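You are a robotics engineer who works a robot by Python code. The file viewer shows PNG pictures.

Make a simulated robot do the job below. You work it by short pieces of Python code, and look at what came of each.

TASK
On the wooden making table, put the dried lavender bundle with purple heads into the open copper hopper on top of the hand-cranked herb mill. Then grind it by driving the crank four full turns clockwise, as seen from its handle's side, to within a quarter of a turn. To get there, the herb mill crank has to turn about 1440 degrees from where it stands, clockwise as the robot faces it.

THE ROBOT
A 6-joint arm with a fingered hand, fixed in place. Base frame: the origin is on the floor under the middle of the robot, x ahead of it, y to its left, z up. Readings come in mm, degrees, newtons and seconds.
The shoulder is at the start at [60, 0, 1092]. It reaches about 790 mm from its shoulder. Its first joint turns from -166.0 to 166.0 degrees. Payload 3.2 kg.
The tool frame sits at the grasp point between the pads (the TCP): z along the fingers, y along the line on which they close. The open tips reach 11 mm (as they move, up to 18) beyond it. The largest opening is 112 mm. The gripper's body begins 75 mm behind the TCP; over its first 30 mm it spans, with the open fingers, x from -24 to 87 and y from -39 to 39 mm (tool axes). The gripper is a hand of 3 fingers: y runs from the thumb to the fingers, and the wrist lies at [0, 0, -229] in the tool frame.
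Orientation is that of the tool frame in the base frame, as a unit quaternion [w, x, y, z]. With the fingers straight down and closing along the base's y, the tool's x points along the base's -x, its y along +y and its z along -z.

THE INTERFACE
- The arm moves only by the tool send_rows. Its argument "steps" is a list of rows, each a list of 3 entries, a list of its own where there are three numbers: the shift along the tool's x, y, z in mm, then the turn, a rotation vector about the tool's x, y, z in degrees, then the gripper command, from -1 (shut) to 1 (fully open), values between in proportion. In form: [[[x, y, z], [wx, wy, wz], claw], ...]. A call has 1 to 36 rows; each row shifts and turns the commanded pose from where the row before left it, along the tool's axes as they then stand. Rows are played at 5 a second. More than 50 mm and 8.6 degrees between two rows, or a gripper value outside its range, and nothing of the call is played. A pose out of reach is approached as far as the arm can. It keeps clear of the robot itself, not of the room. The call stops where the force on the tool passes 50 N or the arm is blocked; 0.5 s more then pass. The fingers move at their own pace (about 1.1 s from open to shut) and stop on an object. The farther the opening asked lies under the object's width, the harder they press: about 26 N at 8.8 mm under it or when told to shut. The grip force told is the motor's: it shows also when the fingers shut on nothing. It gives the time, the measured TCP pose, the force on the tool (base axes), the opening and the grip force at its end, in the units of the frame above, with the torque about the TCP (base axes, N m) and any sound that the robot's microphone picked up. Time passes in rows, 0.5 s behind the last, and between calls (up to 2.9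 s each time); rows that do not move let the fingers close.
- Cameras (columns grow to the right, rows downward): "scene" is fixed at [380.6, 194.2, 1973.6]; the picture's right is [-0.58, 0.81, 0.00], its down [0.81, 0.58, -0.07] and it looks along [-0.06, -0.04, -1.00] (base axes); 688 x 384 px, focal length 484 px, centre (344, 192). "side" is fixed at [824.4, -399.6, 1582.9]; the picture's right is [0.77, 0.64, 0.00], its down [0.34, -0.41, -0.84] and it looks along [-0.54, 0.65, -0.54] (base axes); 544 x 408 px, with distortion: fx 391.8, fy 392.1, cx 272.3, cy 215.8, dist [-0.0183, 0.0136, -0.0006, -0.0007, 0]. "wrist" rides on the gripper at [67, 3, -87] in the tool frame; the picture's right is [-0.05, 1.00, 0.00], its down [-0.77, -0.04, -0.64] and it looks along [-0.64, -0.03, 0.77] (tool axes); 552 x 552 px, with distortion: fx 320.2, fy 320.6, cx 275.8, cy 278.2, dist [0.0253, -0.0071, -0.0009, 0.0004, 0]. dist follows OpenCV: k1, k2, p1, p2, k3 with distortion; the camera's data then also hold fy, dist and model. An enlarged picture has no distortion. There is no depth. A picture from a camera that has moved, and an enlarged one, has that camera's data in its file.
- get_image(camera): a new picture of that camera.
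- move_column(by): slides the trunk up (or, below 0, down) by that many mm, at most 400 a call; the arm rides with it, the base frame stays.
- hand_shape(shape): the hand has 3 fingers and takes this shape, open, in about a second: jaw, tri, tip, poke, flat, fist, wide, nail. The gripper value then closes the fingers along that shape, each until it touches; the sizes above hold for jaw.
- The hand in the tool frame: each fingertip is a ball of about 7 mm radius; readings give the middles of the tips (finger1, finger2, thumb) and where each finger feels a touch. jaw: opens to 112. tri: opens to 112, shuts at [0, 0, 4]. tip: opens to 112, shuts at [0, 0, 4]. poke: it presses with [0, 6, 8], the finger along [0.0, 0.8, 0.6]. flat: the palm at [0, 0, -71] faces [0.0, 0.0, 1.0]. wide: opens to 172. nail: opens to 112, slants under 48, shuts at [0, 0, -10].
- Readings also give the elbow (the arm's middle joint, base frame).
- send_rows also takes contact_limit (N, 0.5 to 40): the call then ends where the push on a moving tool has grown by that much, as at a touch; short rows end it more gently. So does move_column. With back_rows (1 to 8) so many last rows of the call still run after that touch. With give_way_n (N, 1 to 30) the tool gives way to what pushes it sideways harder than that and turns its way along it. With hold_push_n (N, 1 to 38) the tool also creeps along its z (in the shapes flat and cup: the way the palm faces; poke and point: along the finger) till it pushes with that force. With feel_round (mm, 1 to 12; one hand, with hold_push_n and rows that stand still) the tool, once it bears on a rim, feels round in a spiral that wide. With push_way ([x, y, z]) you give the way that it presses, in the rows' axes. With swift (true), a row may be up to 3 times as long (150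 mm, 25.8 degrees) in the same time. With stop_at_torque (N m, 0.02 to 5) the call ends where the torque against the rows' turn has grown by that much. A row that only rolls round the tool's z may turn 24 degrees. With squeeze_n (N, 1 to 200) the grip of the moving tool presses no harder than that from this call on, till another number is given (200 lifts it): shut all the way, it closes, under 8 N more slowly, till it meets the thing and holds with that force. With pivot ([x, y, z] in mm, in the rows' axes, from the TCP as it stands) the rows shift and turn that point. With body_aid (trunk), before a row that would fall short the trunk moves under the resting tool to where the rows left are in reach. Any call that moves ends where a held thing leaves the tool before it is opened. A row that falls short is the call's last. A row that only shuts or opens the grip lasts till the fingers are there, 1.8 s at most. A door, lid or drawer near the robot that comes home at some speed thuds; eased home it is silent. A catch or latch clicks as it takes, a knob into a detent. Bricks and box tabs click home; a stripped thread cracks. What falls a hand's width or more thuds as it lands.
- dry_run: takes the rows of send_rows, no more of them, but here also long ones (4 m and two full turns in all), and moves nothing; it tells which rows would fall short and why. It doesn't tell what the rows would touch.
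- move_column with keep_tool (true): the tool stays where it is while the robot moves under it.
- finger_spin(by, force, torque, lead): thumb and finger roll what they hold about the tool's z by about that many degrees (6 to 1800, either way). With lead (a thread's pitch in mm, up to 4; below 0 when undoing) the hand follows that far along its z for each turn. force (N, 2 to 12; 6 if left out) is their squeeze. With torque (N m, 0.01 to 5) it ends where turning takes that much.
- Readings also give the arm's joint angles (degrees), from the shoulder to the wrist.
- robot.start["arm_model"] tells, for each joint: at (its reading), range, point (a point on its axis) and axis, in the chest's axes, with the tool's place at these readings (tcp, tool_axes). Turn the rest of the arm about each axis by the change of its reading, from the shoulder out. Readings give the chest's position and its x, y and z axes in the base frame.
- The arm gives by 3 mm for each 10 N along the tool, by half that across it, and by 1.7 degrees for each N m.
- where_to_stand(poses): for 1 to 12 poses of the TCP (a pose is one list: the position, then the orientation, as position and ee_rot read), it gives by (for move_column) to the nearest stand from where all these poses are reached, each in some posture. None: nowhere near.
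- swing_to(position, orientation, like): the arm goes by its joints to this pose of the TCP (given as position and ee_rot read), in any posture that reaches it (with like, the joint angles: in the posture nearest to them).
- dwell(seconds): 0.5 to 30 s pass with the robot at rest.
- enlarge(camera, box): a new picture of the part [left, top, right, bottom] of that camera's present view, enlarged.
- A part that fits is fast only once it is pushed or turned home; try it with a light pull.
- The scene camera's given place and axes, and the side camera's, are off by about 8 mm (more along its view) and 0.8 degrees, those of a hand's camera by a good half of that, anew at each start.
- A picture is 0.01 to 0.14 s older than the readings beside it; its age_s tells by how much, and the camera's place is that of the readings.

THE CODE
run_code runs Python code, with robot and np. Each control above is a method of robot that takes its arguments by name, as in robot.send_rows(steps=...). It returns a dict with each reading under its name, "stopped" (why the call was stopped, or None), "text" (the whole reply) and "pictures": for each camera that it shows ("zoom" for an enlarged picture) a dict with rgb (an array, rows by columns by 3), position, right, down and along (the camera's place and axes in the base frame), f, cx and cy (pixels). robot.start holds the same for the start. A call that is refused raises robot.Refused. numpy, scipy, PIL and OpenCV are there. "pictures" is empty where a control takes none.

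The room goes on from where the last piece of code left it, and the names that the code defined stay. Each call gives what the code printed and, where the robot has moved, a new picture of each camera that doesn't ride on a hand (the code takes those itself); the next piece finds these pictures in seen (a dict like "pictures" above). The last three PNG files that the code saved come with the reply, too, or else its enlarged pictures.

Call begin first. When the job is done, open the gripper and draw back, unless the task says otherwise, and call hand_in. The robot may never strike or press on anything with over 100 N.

Request:
begin()

```text
The code runs in /workdir/runs/start0.
time_s: 0.0
position: [184.5, 209.7, 1309.3]
ee_rot: [0.0, 0.0, 1.0, 0.002]
ft_force: [0.6, 0.1, 0.1]
moment: [-0.02, -0.01, 0.01]
width: 111.9
grip_force: 0.1
shape: jaw
fingertips: [[9.9, 62.1, 4.5], [-9.7, 61.7, 4.6], [0.0, -62.9, 3.8]]
joint angles: [-59.0, -1.4, 0.0, 64.2, -70.6, 160.1, -101.6]
elbow: [75.8, 22.0, 1389.8]
trunk travel left (down, up): [-575.0, 15.0]
chest position: [-0.3, 1.3, 1091.9]
chest axes: [[1.0, 0.0002, 0.0001], [-0.0002, 1.0, -0.0001], [-0.0001, 0.0001, 1.0]]
at 0 s; pictures: scene, side
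```

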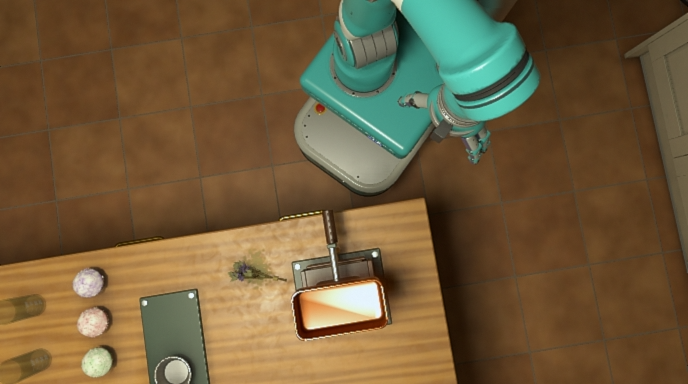

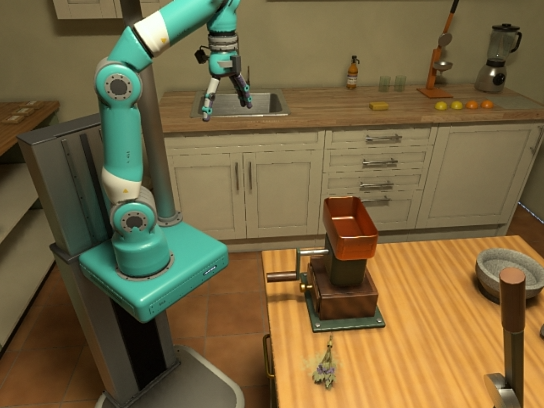

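```python
print(robot.start.keys())
print(robot.start['text'] if 'text' in robot.start else '')
print(robot.start['arm_model'])
for k,v in robot.start['pictures'].items():
    print(k,{a:b for a,b in v.items() if a!='rgb'})
from PIL import Image
z1=robot.enlarge(camera='scene',box=[210,190,420,350])
z2=robot.enlarge(camera='side',box=[245,180,425,400])
for z in (z1,z2):
    print({a:b for a,b in z['pictures']['zoom'].items() if a!='rgb'}, z['pictures']['zoom']['rgb'].shape)
```

```text
dict_keys(['stopped', 'text', 'time_s', 'position', 'ee_rot', 'ft_force', 'moment', 'width', 'grip_force', 'shape', 'fingertips', 'joint angles', 'elbow', 'trunk travel left (down, up)', 'chest position', 'chest axes', 'pictures', 'arm_model'])
time_s: 0.0
position: [184.5, 209.7, 1309.3]
ee_rot: [0.0, 0.0, 1.0, 0.002]
ft_force: [0.6, 0.1, 0.1]
moment: [-0.02, -0.01, 0.01]
width: 111.9
grip_force: 0.1
shape: jaw
fingertips: [[9.9, 62.1, 4.5], [-9.7, 61.7, 4.6], [0.0, -62.9, 3.8]]
joint angles: [-59.0, -1.4, 0.0, 64.2, -70.6, 160.1, -101.6]
elbow: [75.8, 22.0, 1389.8]
trunk travel left (down, up): [-575.0, 15.0]
chest position: [-0.3, 1.3, 1091.9]
chest axes: [[1.0, 0.0002, 0.0001], [-0.0002, 1.0, -0.0001], [-0.0001, 0.0001, 1.0]]
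{'at': [-59.05, -1.4, 0.0, 64.24, -70.62, 160.12, -101.58], 'range': [[-164.0, 164.0], [-84.0, 118.0], [0.0, 0.0], [2.0, 147.0], [-164.0, 164.0], [-164.0, 164.0], [-172.0, 172.0]], 'point': [[60.1, -0.1, -152.2], [60.1, -0.1, 0.1], [59.0, -2.0, 88.8], [73.8, 22.7, 296.6], [104.1, 73.2, 364.9], [185.4, 208.8, 446.0], [185.4, 208.9, 376.0]], 'axis': [[-0.0001, 0.0001, -1.0], [-0.8576, 0.5143, 0.0001], [0.0, 0.0, 0.0], [-0.8576, 0.5143, 0.0001], [0.4576, 0.763, 0.4566], [0.1742, 0.8493, -0.4984], [-0.0001, 0.0021, -1.0]], 'slides': [False, False, False, False, False, False, False], 'tcp': [185.4, 209.3, 217.3], 'tool_axes': [[-1.0, 0.0005, 0.0001], [0.0005, 1.0, 0.0021], [-0.0001, 0.0021, -1.0]]}
scene {'position': array([ 380.6,  194.2, 1973.6]), 'right': array([-0.584 ,  0.8118,  0.    ]), 'down': array([ 0.8098,  0.5826, -0.0691]), 'along': array([-0.0561, -0.0403, -0.9976]), 'f': 483.5, 'cx': 344.0, 'cy': 192.0, 'age_s': 0.041}
wrist {'position': array([ 119.5,  213.2, 1394.7]), 'right': array([0.0471, 0.9989, 0.0016]), 'down': array([ 0.7712, -0.0374,  0.6354]), 'along': array([ 0.6348, -0.0287, -0.7721]), 'f': 320.2, 'cx': 275.8, 'cy': 278.2, 'fy': 320.6, 'dist': array([ 0.0253, -0.0071, -0.0009,  0.0004,  0.    ]), 'model': 'radial', 'age_s': 0.04}
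side {'position': array([ 824.4, -399.6, 1582.9]), 'right': array([0.7691, 0.6391, 0.    ]), 'down': array([ 0.3447, -0.4148, -0.8421]), 'along': array([-0.5382,  0.6476, -0.5394]), 'f': 391.8, 'cx': 272.3, 'cy': 215.8, 'fy': 392.1, 'dist': array([-0.0183,  0.0136, -0.0006, -0.0007,  0.    ]), 'model': 'radial', 'age_s': 0.088}
{'position': array([ 380.6,  194.2, 1973.6]), 'right': array([-0.584 ,  0.8118,  0.    ]), 'down': array([ 0.8098,  0.5826, -0.0691]), 'along': array([-0.0561, -0.0403, -0.9976]), 'f': 1160.4, 'cx': 413.6, 'cy': 4.8, 'age_s': 0.041} (384, 688, 3)
{'position': array([ 824.4, -399.6, 1582.9]), 'right': array([0.7691, 0.6391, 0.    ]), 'down': array([ 0.3447, -0.4148, -0.8421]), 'along': array([-0.5382,  0.6476, -0.5394]), 'f': 725.8, 'cx': 154.9, 'cy': 66.2, 'age_s': 0.088} (410, 544, 3)
at 0 s; pictures: 002_zoom.png, 003_zoom.png
```

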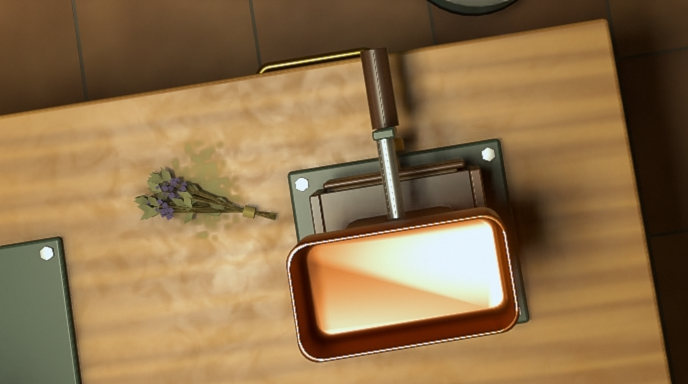

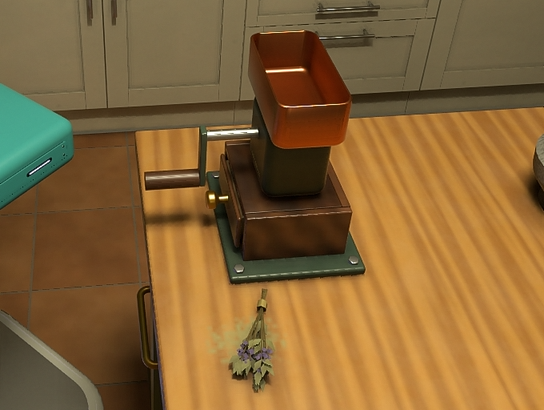

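```python
import cv2
from scipy.spatial.transform import Rotation as Rot
np.set_printoptions(precision=2,suppress=True)
def ray(p,u,v):
    if 'dist' in p and p.get('dist') is not None:
        K=np.array([[p['f'],0,p['cx']],[0,p.get('fy',p['f']),p['cy']],[0,0,1.]])
        x,y=cv2.undistortPoints(np.array([[[u,v]]],float),K,np.array(p['dist']))[0,0]
    else:
        x=(u-p['cx'])/p['f'];y=(v-p['cy'])/p.get('fy',p['f'])
    d=np.array(p['along'])+x*np.array(p['right'])+y*np.array(p['down'])
    return np.array(p['position'],float),d/np.linalg.norm(d)
def proj(p,X):
    X=np.array(X,float)-p['position']
    c=np.array([X@p['right'],X@p['down'],X@p['along']])
    if 'dist' in p and p.get('dist') is not None:
        K=np.array([[p['f'],0,p['cx']],[0,p.get('fy',p['f']),p['cy']],[0,0,1.]])
        return cv2.projectPoints(c[None],np.zeros(3),np.zeros(3),K,np.array(p['dist']))[0][0,0]
    return np.array([p['cx']+p['f']*c[0]/c[2],p['cy']+p.get('fy',p['f'])*c[1]/c[2]])
def tri(*obs):
    A=np.zeros((3,3));b=np.zeros(3);rs=[ray(*o) for o in obs]
    for o,d in rs:
        M=np.eye(3)-np.outer(d,d);A+=M;b+=M@o
    X=np.linalg.solve(A,b)
    return X,[round(float(np.linalg.norm(np.cross(X-o,d))),1) for o,d in rs]
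def onz(p,u,v,z):
    o,d=ray(p,u,v);return o+d*(z-o[2])/d[2]
def save(p,name,scale=1):
    im=Image.fromarray(p['rgb'])
    if scale!=1: im=im.resize((int(im.width*scale),int(im.height*scale)),Image.LANCZOS)
    im.save(name)
def zoom(cam,box):
    return robot.enlarge(camera=cam,box=list(box))['pictures']['zoom']
S1=z1['pictures']['zoom'];D1=z2['pictures']['zoom']
S2=zoom('scene',[280,200,400,290]);D2=zoom('side',[255,235,365,335])
save(S2,'a.png',1.5);save(D2,'b.png',1.5)
w=robot.get_image(camera='wrist')['pictures']['wrist'];save(w,'c.png',1.5)
```

```text
at 0 s; pictures: a.png, b.png, c.png
```

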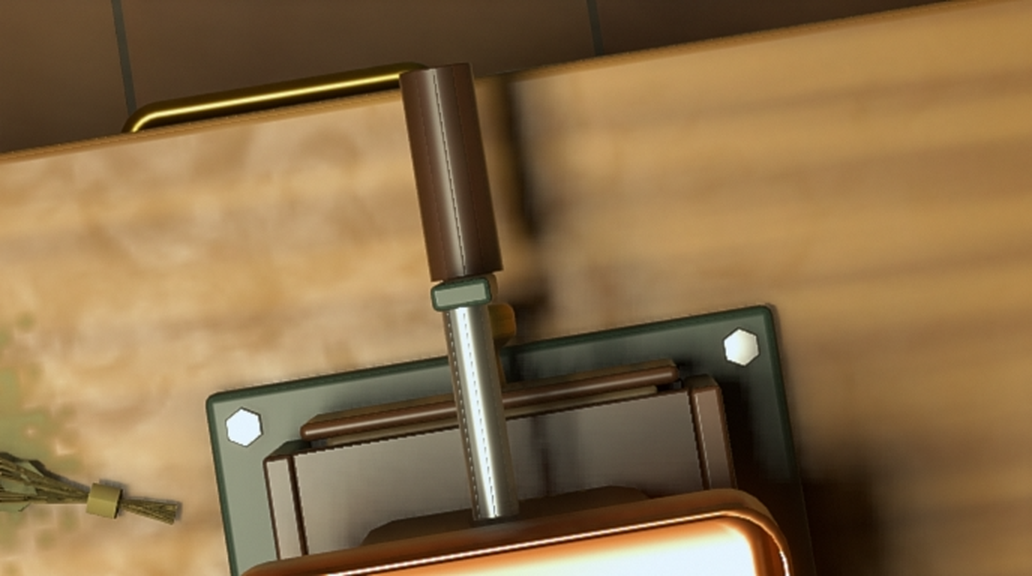

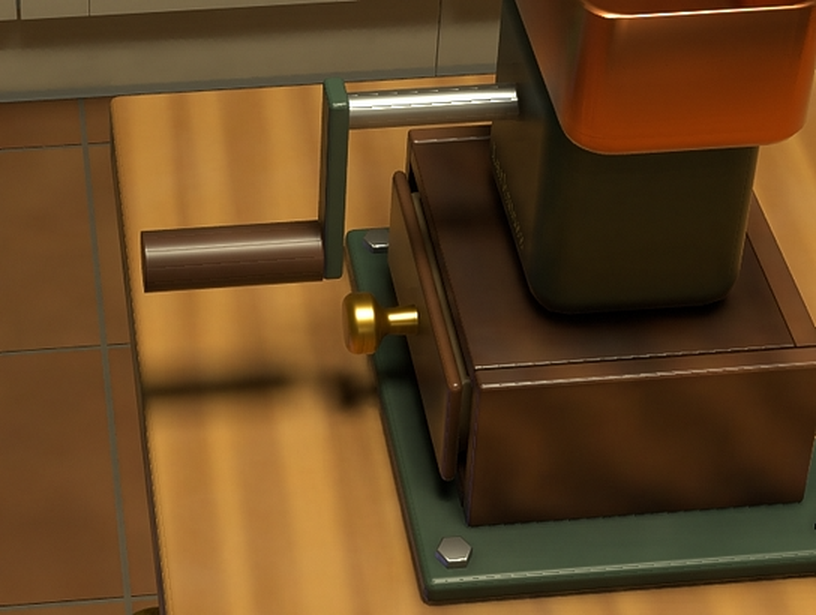

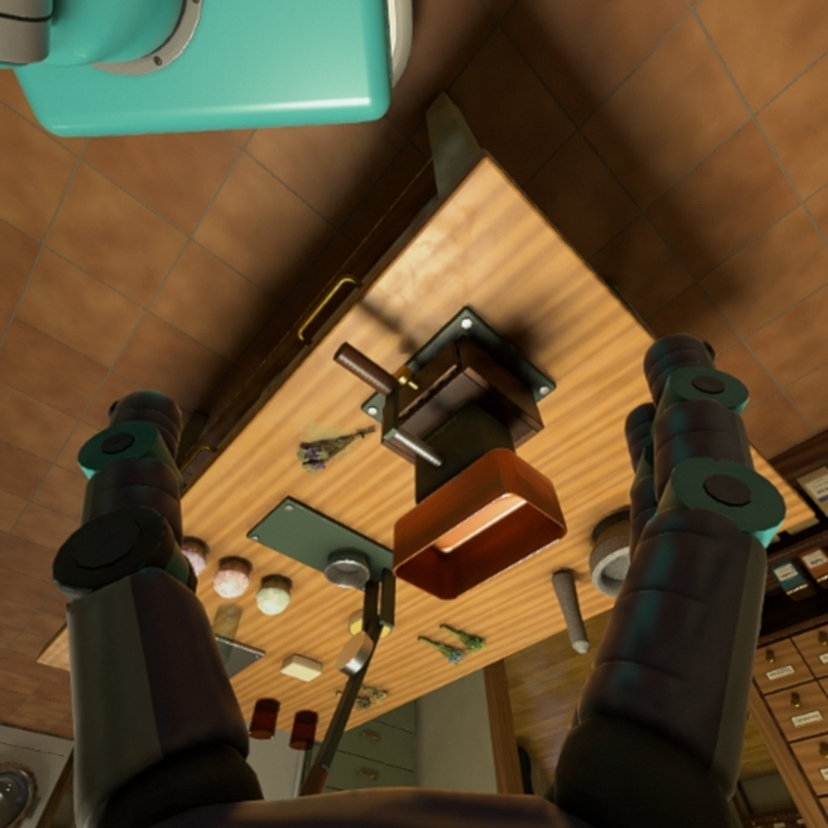

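```python
W0=w
pts={
'bolt_left':[(S2,244/1.5,427/1.5),(D2,453/1.5,549/1.5),(W0,373/1.5,410/1.5)],
'bolt_right':[(S2,741/1.5,346/1.5),(D2,378/1.5,241/1.5),(W0,466/1.5,323/1.5)],
'handle_end':[(S2,435/1.5,68/1.5),(D2,143/1.5,262/1.5),(W0,342/1.5,352/1.5)],
'handle_root':[(S2,466/1.5,276/1.5),(D2,324/1.5,250/1.5)],
'shaft_out':[(S2,465/1.5,308/1.5),(D2,347/1.5,110/1.5),(W0,395/1.5,435/1.5)],
'shaft_in':[(S2,497/1.5,520/1.5),(D2,517/1.5,102/1.5),(W0,439/1.5,463/1.5)],
'stem_end':[(S1,277,217),(D1,265,290),(W0,374/1.5,429/1.5)],
'tie':[(S1,249,212),(D1,262,305),(W0,361/1.5,433/1.5)],
'heads':[(S1,168,196),(D1,255,352),(W0,315/1.5,455/1.5)],
'table_corner':[(S1,607,19),(D2,112/1.5,98/1.5),(W0,486/1.5,152/1.5)],
}
for k,o in pts.items(): print(k,*tri(*o))
a=zoom('wrist',[200,390,340,500]);save(a,'a.png',1.5)
a=zoom('scene',[215,240,305,300]);save(a,'b.png',1.5);S3=a
a=zoom('side',[295,325,355,400]);save(a,'c.png',1.5);D3=a
```

```text
bolt_left [512.27 149.43 893.15] [14.6, 8.2, 8.9]
bolt_right [389.89 271.88 892.19] [15.6, 7.8, 10.5]
handle_end [374.6  134.44 967.27] [13.7, 8.9, 8.0]
handle_root [418.85 191.06 954.84] [7.7, 7.7]
shaft_out [ 428.6   187.43 1036.98] [13.5, 8.8, 8.6]
shaft_in [ 473.45  231.88 1035.12] [14.0, 7.6, 9.2]
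stem_end [551.95 147.34 885.15] [15.4, 7.9, 10.0]
tie [561.75 126.   883.71] [13.3, 7.6, 7.6]
heads [592.44  57.98 894.21] [12.4, 5.2, 8.3]
table_corner [219.95 290.41 872.78] [16.5, 6.9, 11.8]
at 0 s; pictures: a.png, b.png, c.png
```

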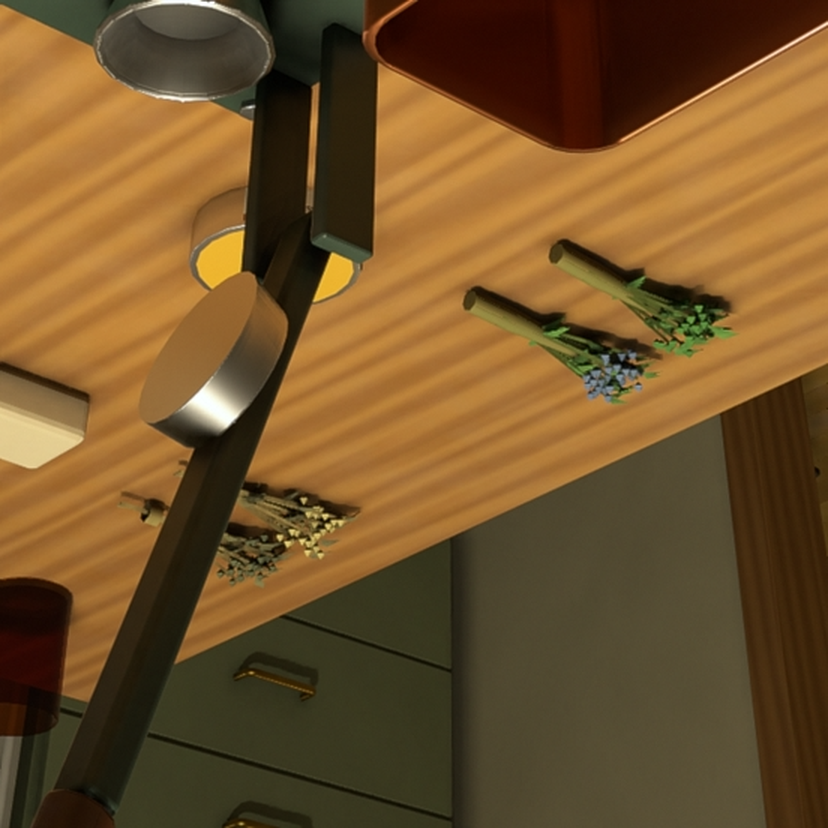

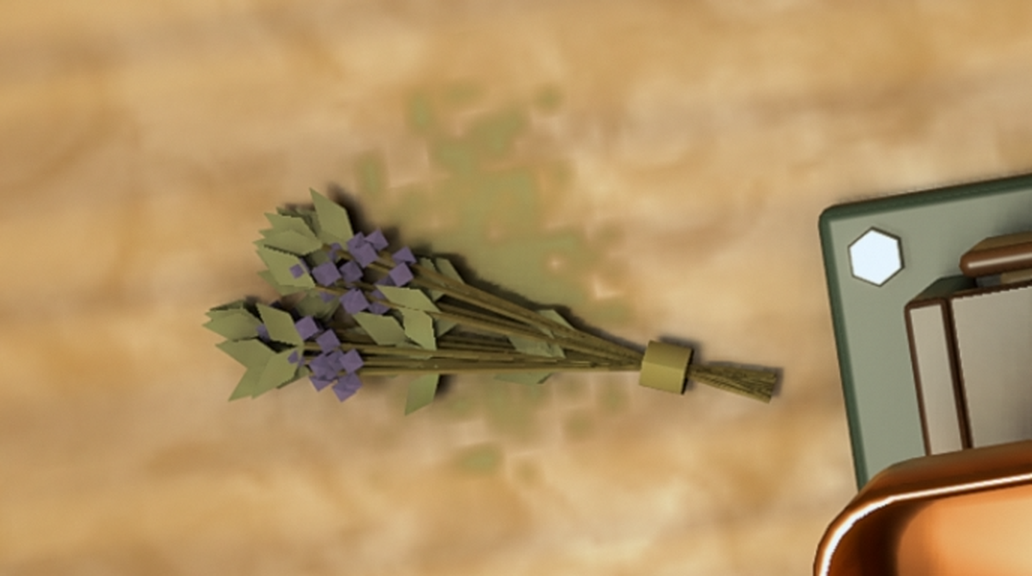

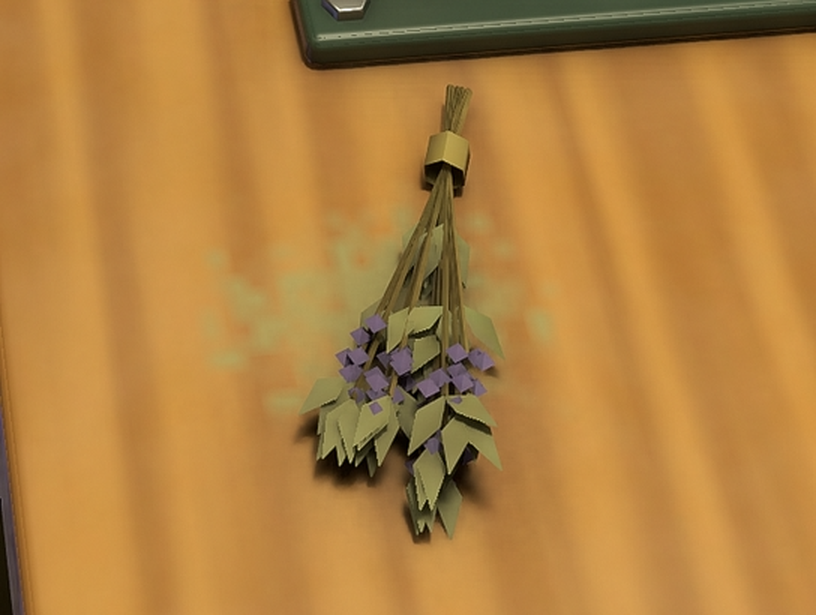

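```python
from scipy.optimize import least_squares
AM=robot.start['arm_model']
def q2R(q): return Rot.from_quat([q[1],q[2],q[3],q[0]]).as_matrix()
def R2q(R):
    q=Rot.from_matrix(R).as_quat();return [float(q[3]),float(q[0]),float(q[1]),float(q[2])]
def fk(j,full=False):
    R=np.eye(3);t=np.zeros(3);P=[]
    for i in range(7):
        ax=np.array(AM['axis'][i],float);p=np.array(AM['point'][i],float)
        P.append(R@p+t)
        if np.linalg.norm(ax)<.5: continue
        Ri=Rot.from_rotvec(ax/np.linalg.norm(ax)*np.radians(j[i]-AM['at'][i])).as_matrix()
        t=t+R@(p-Ri@p);R=R@Ri
    T=R@np.array(AM['tcp'])+t;RR=R@np.array(AM['tool_axes']).T
    return (T,RR,P) if full else (T,RR)
idx=[0,1,3,4,5,6]
lo=np.array([AM['range'][i][0] for i in idx]);hi=np.array([AM['range'][i][1] for i in idx])
def ik(p,R,j0,chest=None):
    chest=np.array(last['chest position']) if chest is None else np.array(chest)
    def f(x):
        j=np.zeros(7);j[idx]=x;T,RR=fk(j)
        return np.r_[T+chest-p,200*Rot.from_matrix(RR@R.T).as_rotvec()]
    s=least_squares(f,np.clip(np.array(j0,float)[idx],lo+.01,hi-.01),bounds=(lo,hi))
    j=np.zeros(7);j[idx]=s.x
    return j,float(np.linalg.norm(s.fun))
def Rd(a,t=0,s=0):
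    a=np.radians(a)
    R=np.array([[-np.cos(a),-np.sin(a),0],[-np.sin(a),np.cos(a),0],[0,0,-1.]]).T
    return R@Rot.from_euler('y',-t,degrees=True).as_matrix()@Rot.from_euler('x',s,degrees=True).as_matrix()
last=robot.start; claw=1.0
def cur(): return np.array(last['position'],float),q2R(last['ee_rot'])
def show(r):
    print({k:r.get(k) for k in ['stopped','time_s','position','ee_rot','ft_force','moment','width','grip_force','joint angles']})
def rows_to(p0,R0,p1,R1,g,step=30,astep=6):
    rv=Rot.from_matrix(R0.T@R1).as_rotvec()
    n=int(max(1,np.ceil(np.linalg.norm(p1-p0)/step),np.ceil(np.degrees(np.linalg.norm(rv))/astep)))
    rows=[];R=R0.copy()
    for i in range(n):
        rows.append([(R.T@(p1-p0)/n).tolist(),np.degrees(rv/n).tolist(),float(g)])
        R=R@Rot.from_rotvec(rv/n).as_matrix()
    return rows
def go(p,R=None,g=None,step=30,astep=6,dry=False,quiet=False,**kw):
    global last,claw
    p0,R0=cur()
    if R is None:R=R0
    if g is None:g=claw
    rows=rows_to(p0,R0,np.array(p,float),R,g,step,astep)
    if dry:
        r=robot.dry_run(steps=rows);print(r['text']);return r
    claw=g
    for i in range(0,len(rows),36):
        r=robot.send_rows(steps=rows[i:i+36],**kw);last=r
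        if r['stopped']:break
    if not quiet: show(r)
    return r
def wrist(): return robot.get_image(camera='wrist')['pictures']['wrist']
print(Rd(45,20))
for p,R in [((330,120,1250),Rd(45)),((420,100,1250),Rd(45,0)),((520,20,1200),Rd(114)),((575,95,890),Rd(114)),((505,265,1200),Rd(135,0,25)),((505,265,1200),Rd(135,0,-25)),((390,155,960),Rd(45,20)),((390,155,1110),Rd(45,20))]:
    print(p,R[:,2],ik(np.array(p),R,last['joint angles']))
go((330,120,1260),Rd(45),dry=True)
```

```text
[[-0.66 -0.71  0.24]
 [-0.66  0.71  0.24]
 [-0.34  0.   -0.94]]
(330, 120, 1250) [ 0.  0. -1.] (array([ -23.73,    2.88,    0.  ,   73.83,  -46.89,  129.81, -158.15]), 1.1644826671068144e-11)
(420, 100, 1250) [ 0.  0. -1.] (array([ -15.53,   19.95,    0.  ,   50.86,  -53.05,  138.59, -172.  ]), 4.705946511867161)
(520, 20, 1200) [ 0.  0. -1.] (array([ -17.71,    9.59,    0.  ,   94.54,  -45.64,   64.48, -172.  ]), 145.11281135840431)
(575, 95, 890) [ 0.  0. -1.] (array([ -17.17,   49.57,    0.  ,   85.59,  -33.39,   40.14, -172.  ]), 70.9898346698598)
(505, 265, 1200) [ 0.3   0.3  -0.91] (array([ -39.57,   13.38,    0.  ,   88.76,  -34.95,   47.79, -172.  ]), 89.53852438525232)
(505, 265, 1200) [-0.3  -0.3  -0.91] (array([ -44.36,   24.16,    0.  ,   74.61,  -46.35,   82.6 , -172.  ]), 202.97010507191598)
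(390, 155, 960) [ 0.24  0.24 -0.94] (array([ -19.7 ,   15.65,    0.  ,  128.76,   20.69,   22.25, -144.59]), 2.451994253202552e-13)
(390, 155, 1110) [ 0.24  0.24 -0.94] (array([ -19.7 ,    0.43,    0.  ,  110.7 ,   -5.24,   59.81, -136.82]), 5.584383166079178e-13)
every row is in reach
fingertips at the last pose, as now bent (base frame): [[280.0, 156.0, 1255.0], [294.0, 170.0, 1255.0], [375.0, 75.0, 1256.0]]
at 0 s; pictures: scene, side
```

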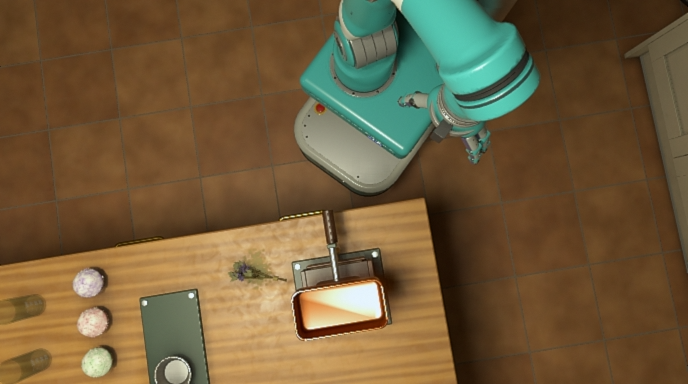

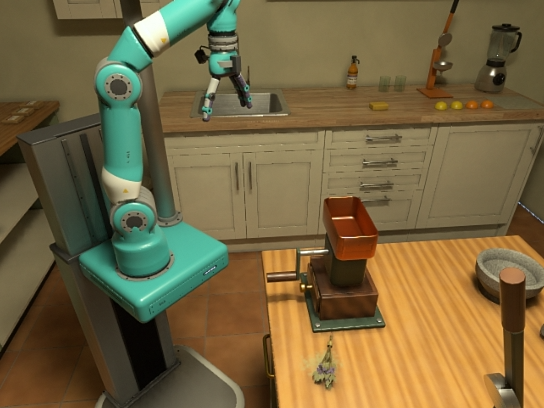

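```python
rng=np.random.default_rng(0)
def allik(p,R,chest=None,n=40):
    sols=[]
    for k in range(n):
        j0=np.zeros(7);j0[idx]=rng.uniform(lo,hi);j0[0]=-np.degrees(np.arctan2(p[1],p[0]-60));j0[1]=20;j0[3]=80
        j,e=ik(np.array(p,float),R,j0,chest)
        if e<1 and not any(np.abs(j-s).max()<2 for s in sols): sols.append(j)
    return sols
for nm,p,R in [('lav114',(575,95,890),Rd(114)),('lav-66',(575,95,890),Rd(-66)),('lavup114',(575,95,1150),Rd(114,0,15)),('hop135',(505,265,1200),Rd(135,0,25)),('hop-45',(505,265,1200),Rd(-45,0,-25)),('cr lo',(390,155,960),Rd(45,20)),('cr hi',(390,155,1110),Rd(45,20))]:
    print(nm,R[:,2]);
    for s in allik(p,R,n=16): print('   ',s)
go((320,120,1260),Rd(45))
W1=wrist();save(W1,'a.png',1.5)
```

```text
lav114 [ 0.  0. -1.]
    [-10.32  60.99   0.    55.7  -20.86  74.61 145.46]
lav-66 [ 0.  0. -1.]
    [-10.32  60.95   0.    55.78 -20.85  74.55 -34.52]
lavup114 [ 0.24  0.11 -0.97]
    [  -8.6    39.05    0.     42.79 -144.89 -100.78   15.81]
    [ -8.6   39.04   0.    42.82 -27.18 100.76 133.53]
hop135 [ 0.3   0.3  -0.91]
    [ -27.42   28.55    0.     53.04 -146.3   -88.79    8.03]
    [-27.42  28.54   0.    53.06 -18.48  88.78 135.86]
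hop-45 [ 0.3   0.3  -0.91]
    [-27.42  28.5    0.    53.14 -18.46  88.72 -44.13]
    [ -27.42   28.51    0.     53.12 -146.32  -88.74 -172.  ]
cr lo [ 0.24  0.24 -0.94]
    [ -19.7    15.65    0.    128.76   20.69   22.25 -144.59]
    [ -19.7    15.65    0.    128.75 -148.07  -22.26   46.64]
cr hi [ 0.24  0.24 -0.94]
    [ -19.7     0.43    0.    110.7    -5.24   59.81 -136.82]
    [ -19.7     0.44    0.    110.69 -153.14  -59.82   75.27]
{'stopped': None, 'time_s': 2.1, 'position': [319.4, 120.0, 1260.8], 'ee_rot': [-0.002, -0.382, 0.924, 0.001], 'ft_force': [-0.1, 0.3, 0.6], 'moment': [-0.03, -0.02, 0.03], 'width': 111.9, 'grip_force': 0.1, 'joint angles': [-24.7, 2.2, 0.0, 72.1, -49.9, 134.4, -160.2]}
at 2 s; pictures: scene, side, a.png
```

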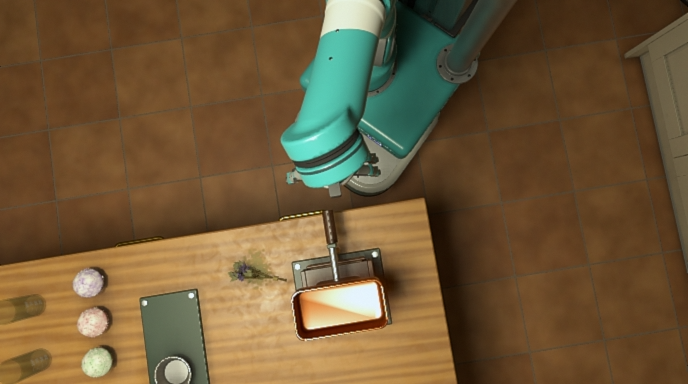

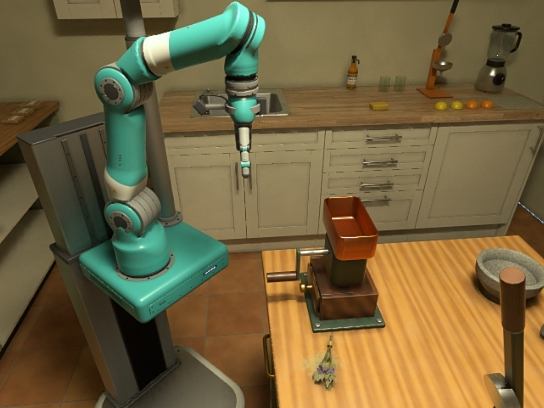

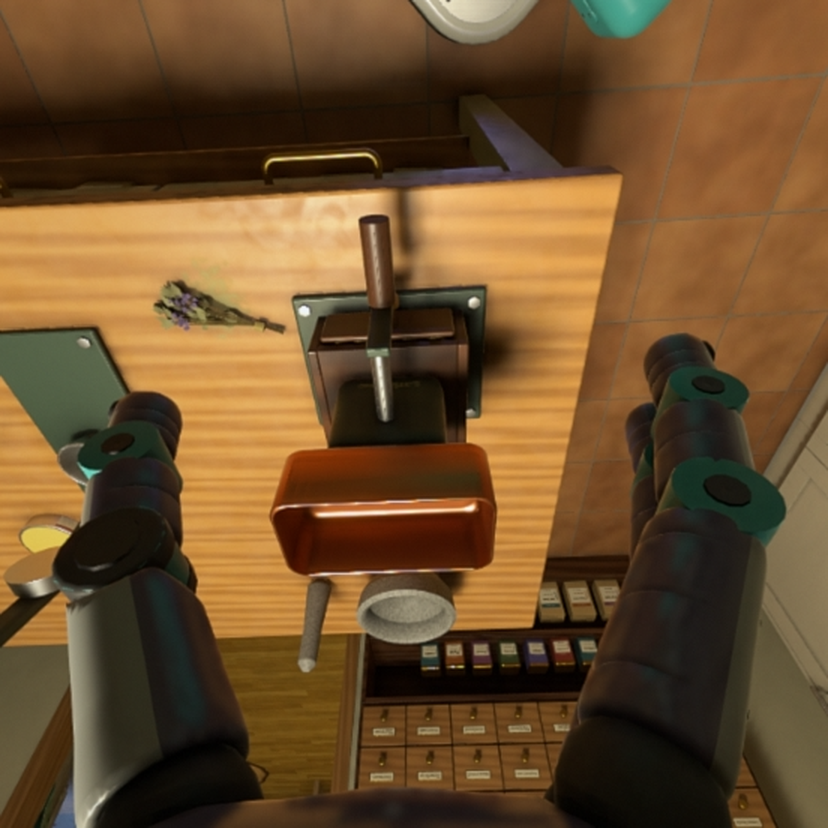

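```python
views=[]
def snap(name=None):
    p=wrist();P,R=cur();views.append((p,P,R))
    if name: save(p,name,1.5)
    return p
views.append((W0,np.array(robot.start['position']),q2R(robot.start['ee_rot'])))
views.append((W1,*cur()))
Z1=zoom('wrist',[160,120,360,400]);save(Z1,'a.png',1.5)
go((310,90,1090),Rd(45))
W2=snap('b.png')
go((430,-10,1100),Rd(45))
W3=snap('c.png')
```

```text
{'stopped': None, 'time_s': 3.7, 'position': [311.9, 89.1, 1090.2], 'ee_rot': [0.001, -0.382, 0.924, -0.003], 'ft_force': [-0.8, 0.0, -0.7], 'moment': [0.0, 0.0, -0.01], 'width': 111.9, 'grip_force': 0.1, 'joint angles': [-19.7, -4.0, 0.0, 117.1, -22.6, 78.8, -137.4]}
{'stopped': None, 'time_s': 5.4, 'position': [430.1, -9.9, 1099.3], 'ee_rot': [-0.001, -0.383, 0.924, 0.002], 'ft_force': [-1.1, -0.1, 0.2], 'moment': [0.02, 0.01, -0.01], 'width': 111.9, 'grip_force': 0.0, 'joint angles': [1.6, 15.3, 0.0, 91.1, -25.5, 87.8, -162.4]}
at 5 s; pictures: scene, side, a.png, b.png, c.png
```

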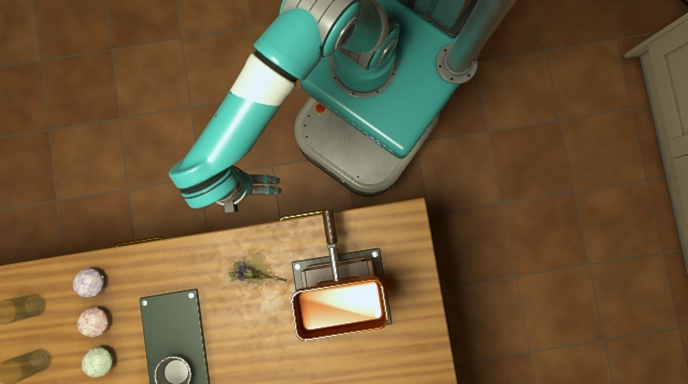

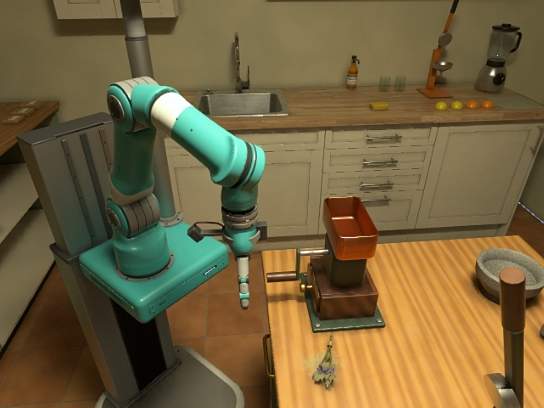

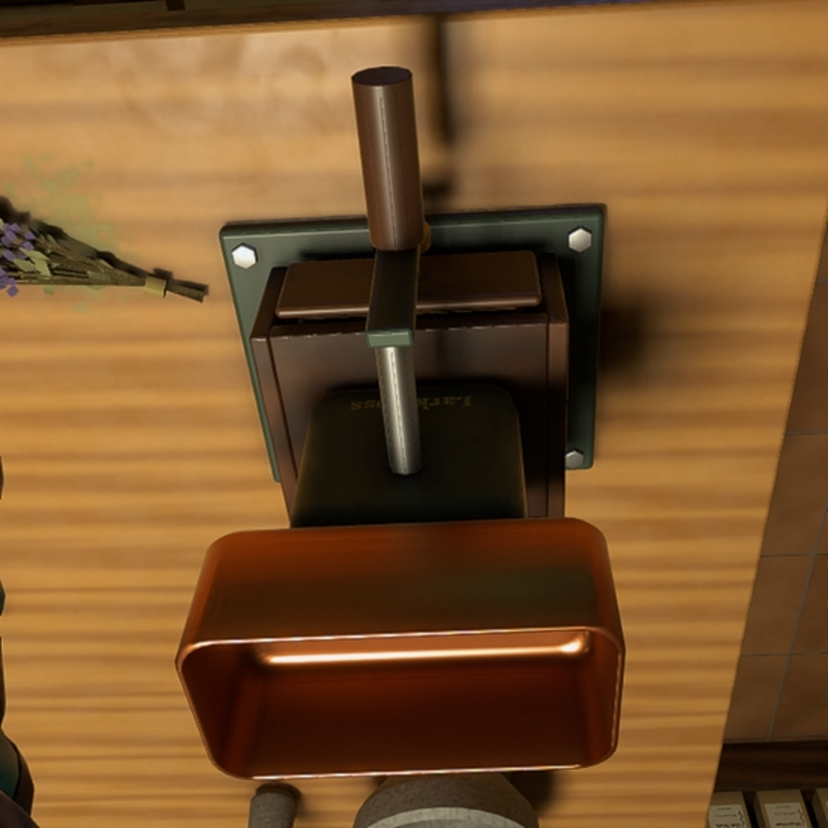

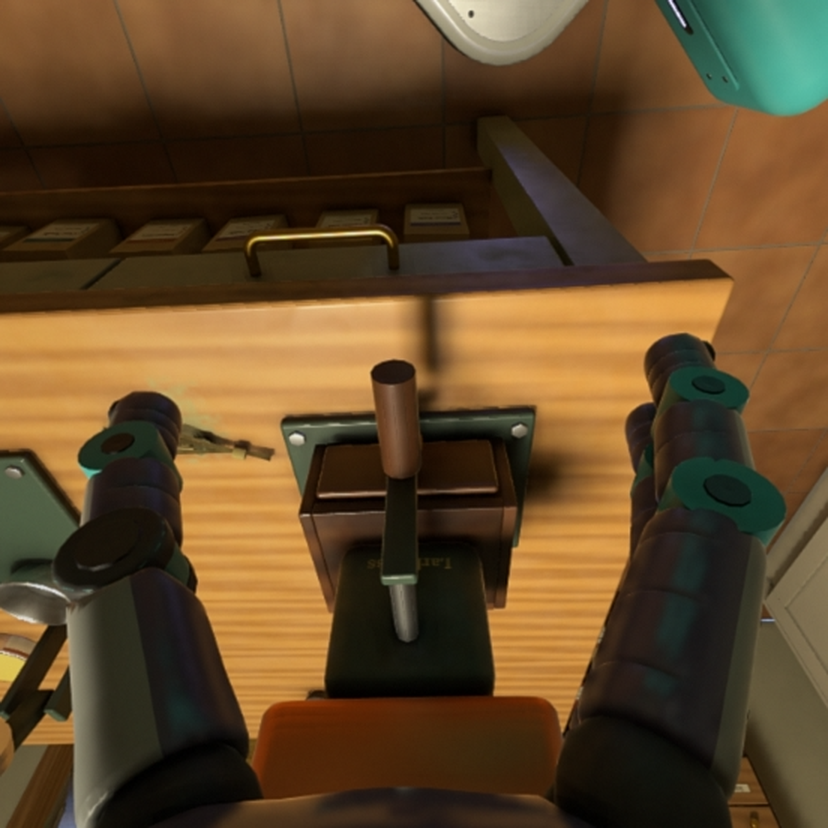

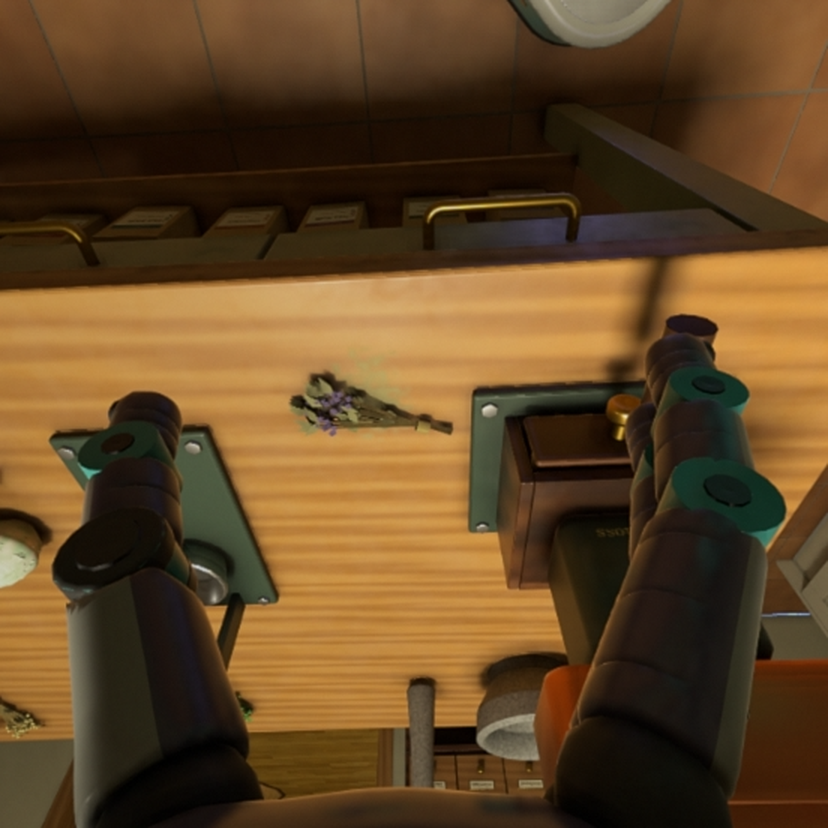

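```python
side0=robot.start['pictures']['side'];scene0=robot.start['pictures']['scene']
print('lever grip',tri((W0,320/1.5,768/1.5),(side0,513,330)))
print('press cup',tri((W0,348/1.5,570/1.5),(scene0,174,374)))
go((430,0,1150),Rd(-20),astep=8);W4=snap('a.png')
go((430,0,1150),Rd(-120),astep=8);W5=snap()
go((450,0,1150),Rd(-200),astep=8);W6=snap('b.png')
go((500,10,1150),Rd(-246),astep=8);W7=snap('c.png')
```

```text
lever grip (array([ 845.1 ,   57.41, 1198.55]), [4.7, 4.7])
press cup (array([846.16,  75.45, 920.31]), [9.4, 9.4])
{'stopped': None, 'time_s': 7.7, 'position': [430.5, 0.4, 1149.0], 'ee_rot': [0.002, 0.176, 0.984, -0.001], 'ft_force': [0.5, 0.6, -0.5], 'moment': [0.03, 0.01, 0.02], 'width': 111.9, 'grip_force': 0.1, 'joint angles': [-0.1, 14.4, 0.0, 81.3, -31.5, 101.3, -101.0]}
{'stopped': None, 'time_s': 10.7, 'position': [429.3, -0.2, 1150.6], 'ee_rot': [0.0, 0.866, 0.5, 0.002], 'ft_force': [0.0, -0.3, 0.4], 'moment': [0.02, -0.02, -0.02], 'width': 111.9, 'grip_force': 0.1, 'joint angles': [0.0, 14.5, 0.0, 80.9, -31.5, 102.0, -1.8]}
{'stopped': None, 'time_s': 13.2, 'position': [451.2, 0.6, 1151.1], 'ee_rot': [-0.001, 0.985, -0.173, -0.001], 'ft_force': [-0.5, 0.7, 0.5], 'moment': [0.03, -0.03, 0.02], 'width': 111.9, 'grip_force': 0.1, 'joint angles': [0.0, 19.0, 0.0, 74.5, -32.8, 104.6, 77.0]}
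{'stopped': None, 'time_s': 14.8, 'position': [499.3, 11.1, 1148.4], 'ee_rot': [0.001, 0.84, -0.543, 0.0], 'ft_force': [-0.1, -0.1, 0.0], 'moment': [-0.02, -0.02, -0.01], 'width': 111.9, 'grip_force': 0.1, 'joint angles': [-1.4, 31.0, 0.0, 55.7, -37.9, 114.4, 119.3]}
at 15 s; pictures: scene, side, a.png, b.png, c.png
```

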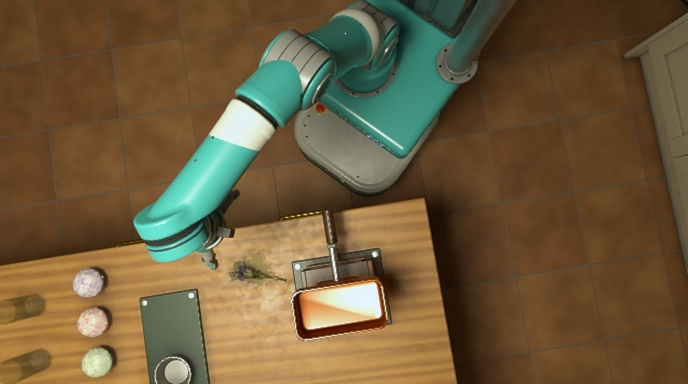

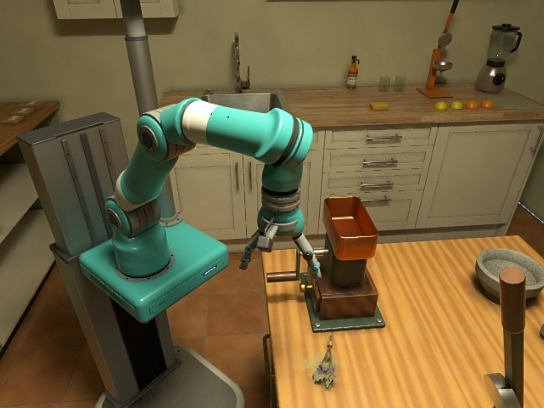

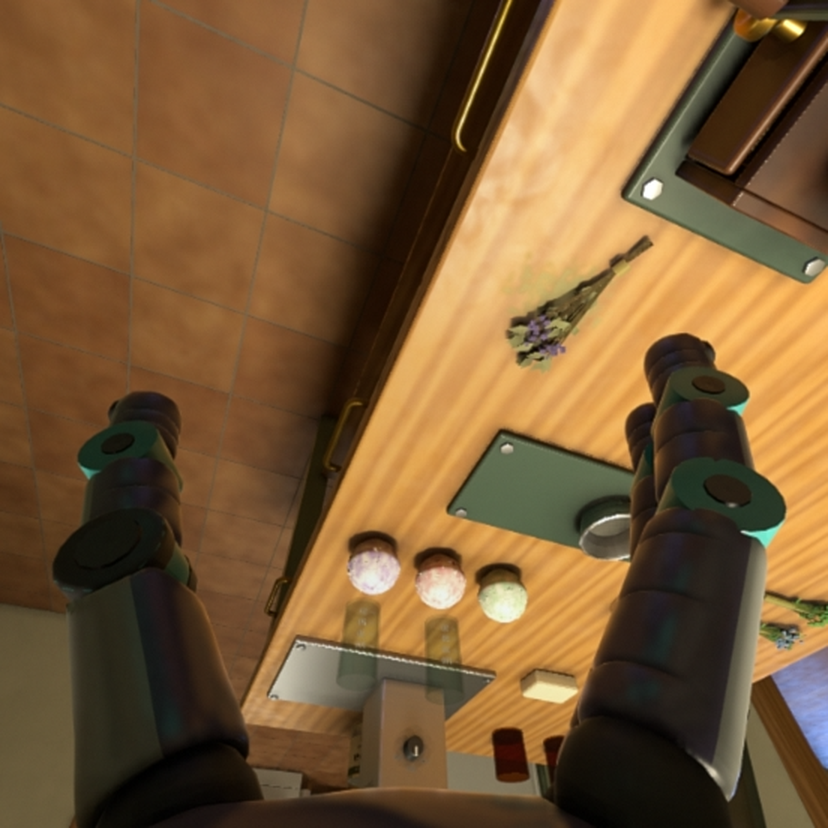

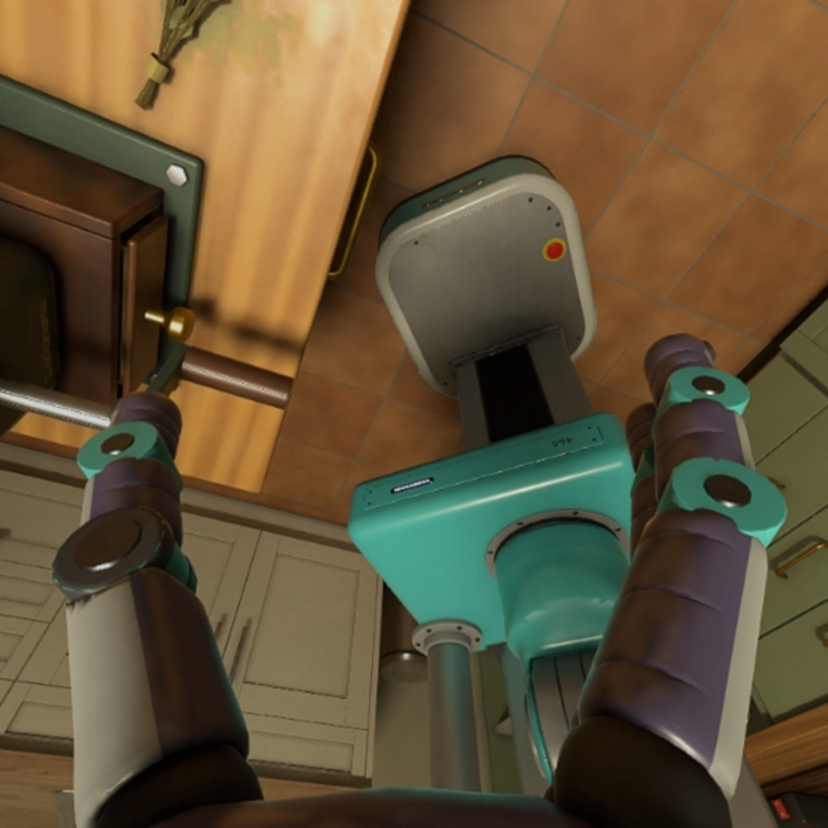

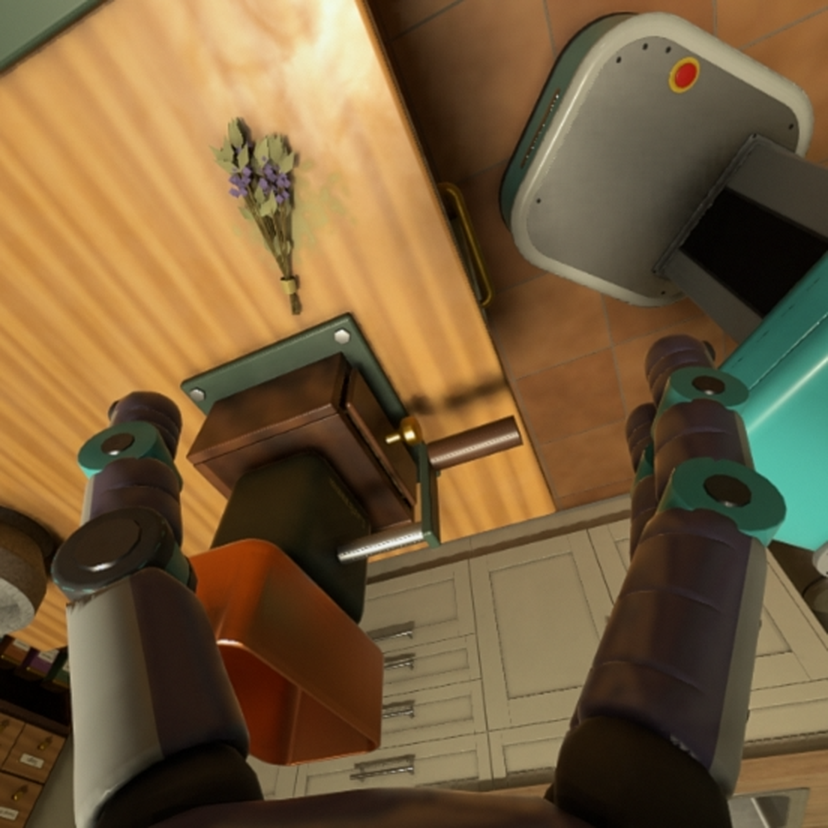

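```python
print(len(views))
VW={'W0':views[0],'W1':views[1],'W2':views[2],'W3':views[3],'W4':views[4],'W5':views[5],'W6':views[6],'W7':views[7],'Z1':(Z1,views[1][1],views[1][2])}
FX={'S1':('s',S1),'S2':('s',S2),'S3':('s',S3),'D1':('d',D1),'D2':('d',D2),'D3':('d',D3),'scene0':('s',scene0),'side0':('d',side0)}
SC={k:1.5 for k in list(VW)+list(FX)};SC.update(S1=1,D1=1,scene0=1,side0=1)
OB={
'BL':dict(W0=(373,410),W1=(304,310),W2=(296,438),W3=(489,410),W4=(652,188),W6=(177,174),W7=(342,336),Z1=(244,256),S2=(244,427),D2=(453,549)),
'BR':dict(W0=(466,323),W1=(474,302),W2=(519,430),Z1=(580,238),S2=(741,346),D2=(378,241)),
'BBL':dict(W3=(482,527),W4=(815,267),W7=(197,394),D1=(354,261)),
'BBR':dict(W0=(544,390),W1=(471,412),Z1=(574,458)),
'P1':dict(W0=(289,507),W1=(83,342),W2=(13,471),W3=(192,447),W4=(506,448),S1=(47,253)),
'P2':dict(W0=(254,537),W3=(68,453),W4=(461,512)),
'stem':dict(W0=(374,429),W1=(284,329),W2=(272,454),W3=(451,429),W4=(650,240),W6=(143,105),W7=(297,313),Z1=(206,293),S3=(776,385),D3=(458,90)),
'tie':dict(W3=(423,424),W4=(620,263),W6=(158,68),W7=(290,285),Z1=(155,286),S3=(666,367),D3=(447,158)),
'hend':dict(W0=(342,352),W1=(374,219),W2=(393,372),Z1=(381,76),W3=(691,326),W7=(517,431),D2=(143,262),S2=(435,68)),
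'corner':dict(W0=(486,152),W1=(622,174),W2=(732,279),W6=(262,492),W7=(555,512),S1=(607,19),D2=(112,98)),
'estop':dict(W6=(554,250),W7=(684,75),scene0=(320,108)),
}
def corr(p,kind,x,P=None,R=None):
    q=dict(p)
    if kind=='w':
        dR=R@Rot.from_rotvec(np.radians(x[3:6])).as_matrix()@R.T;dt=R@x[0:3]
    else:
        o=6 if kind=='s' else 12
        dR=Rot.from_rotvec(np.radians(x[o+3:o+6])).as_matrix();dt=x[o:o+3]
    q['position']=np.array(p['position'])+dt
    for k in('right','down','along'):q[k]=dR@np.array(p[k])
    return q
def cam(n,x):
    if n in VW:return corr(VW[n][0],'w',x,VW[n][1],VW[n][2])
    return corr(FX[n][1],FX[n][0],x)
def uv(n,o): return (np.array(o)+.5)/SC[n]-.5
def BA():
    names=list(OB)
    x0=np.zeros(18);X0=[tri(*[(cam(n,x0),*uv(n,o)) for n,o in OB[k].items()])[0] for k in names]
    def f(v):
        x=v[:18];cs={n:cam(n,x) for n in SC};r=[]
        for i,k in enumerate(names):
            for n,o in OB[k].items():
                e=proj(cs[n],v[18+3*i:21+3*i])-uv(n,o)
                r+=list(e/cs[n]['f']*320/0.7)
        r+=list(x/np.array([4]*3+[.5]*3+[9]*3+[.8]*3+[9]*3+[.8]*3))
        return np.array(r)
    s=least_squares(f,np.r_[x0,np.ravel(X0)],loss='soft_l1')
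    print('rms',np.sqrt(np.mean(s.fun**2)),'max',np.abs(s.fun).max());print(s.x[:18].reshape(3,6))
    PT={k:s.x[18+3*i:21+3*i] for i,k in enumerate(names)}
    for k in names:print(k,PT[k])
    return s.x[:18],PT
CX,PT=BA()
def T(**o):
    return tri(*[(cam(n,CX),*uv(n,p)) for n,p in o.items()])
d=PT['BR']-PT['BL'];print(np.degrees(np.arctan2(d[1],d[0])),np.linalg.norm(d))
d=PT['BBL']-PT['BL'];print(np.degrees(np.arctan2(d[1],d[0])),np.linalg.norm(d))
print('shaft out',T(S2=(465,308),D2=(347,110),W7=(422,534)))
print('shaft in',T(D2=(517,102),W7=(340,553),Z1=(406,464),W2=(406,632)))
print('armtop',T(Z1=(390,338),W2=(399,579),S2=(461,294),D2=(335,89)))
print('hroot',T(D2=(324,250),W7=(431,457),S2=(466,276)))
```

```text
8
rms 0.9080484866121716 max 4.108327334964869
[[ 5.23  4.12 -1.02 -0.06  0.19  0.29]
 [-2.73 -6.89 -7.85 -0.8   0.25  0.02]
 [-4.95  3.76 -1.54  0.06  0.04 -0.01]]
BL [505.69 142.16 897.13]
BR [383.81 264.09 897.53]
BBL [608.36 244.95 895.18]
BBR [484.93 365.59 896.05]
P1 [692.44  -9.83 897.41]
P2 [761.61 -81.08 899.75]
stem [543.77 140.32 887.92]
tie [554.11 118.08 889.96]
hend [369.63 128.69 968.98]
corner [217.71 281.52 879.77]
estop [  79.98 -150.74  263.17]
134.98861636369867 172.39464841227303
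45.0332721137012 145.29436003585295
shaft out (array([ 422.99,  181.13, 1037.96]), [0.9, 1.3, 1.9])
shaft in (array([ 467.31,  225.44, 1036.39]), [0.3, 0.9, 1.3, 1.4])
armtop (array([ 418.4 ,  177.89, 1045.98]), [0.4, 0.3, 0.7, 0.3])
hroot (array([417.82, 175.32, 970.42]), [0.5, 0.6, 1.1])
at 15 s; pictures: none, as the robot has not moved
```

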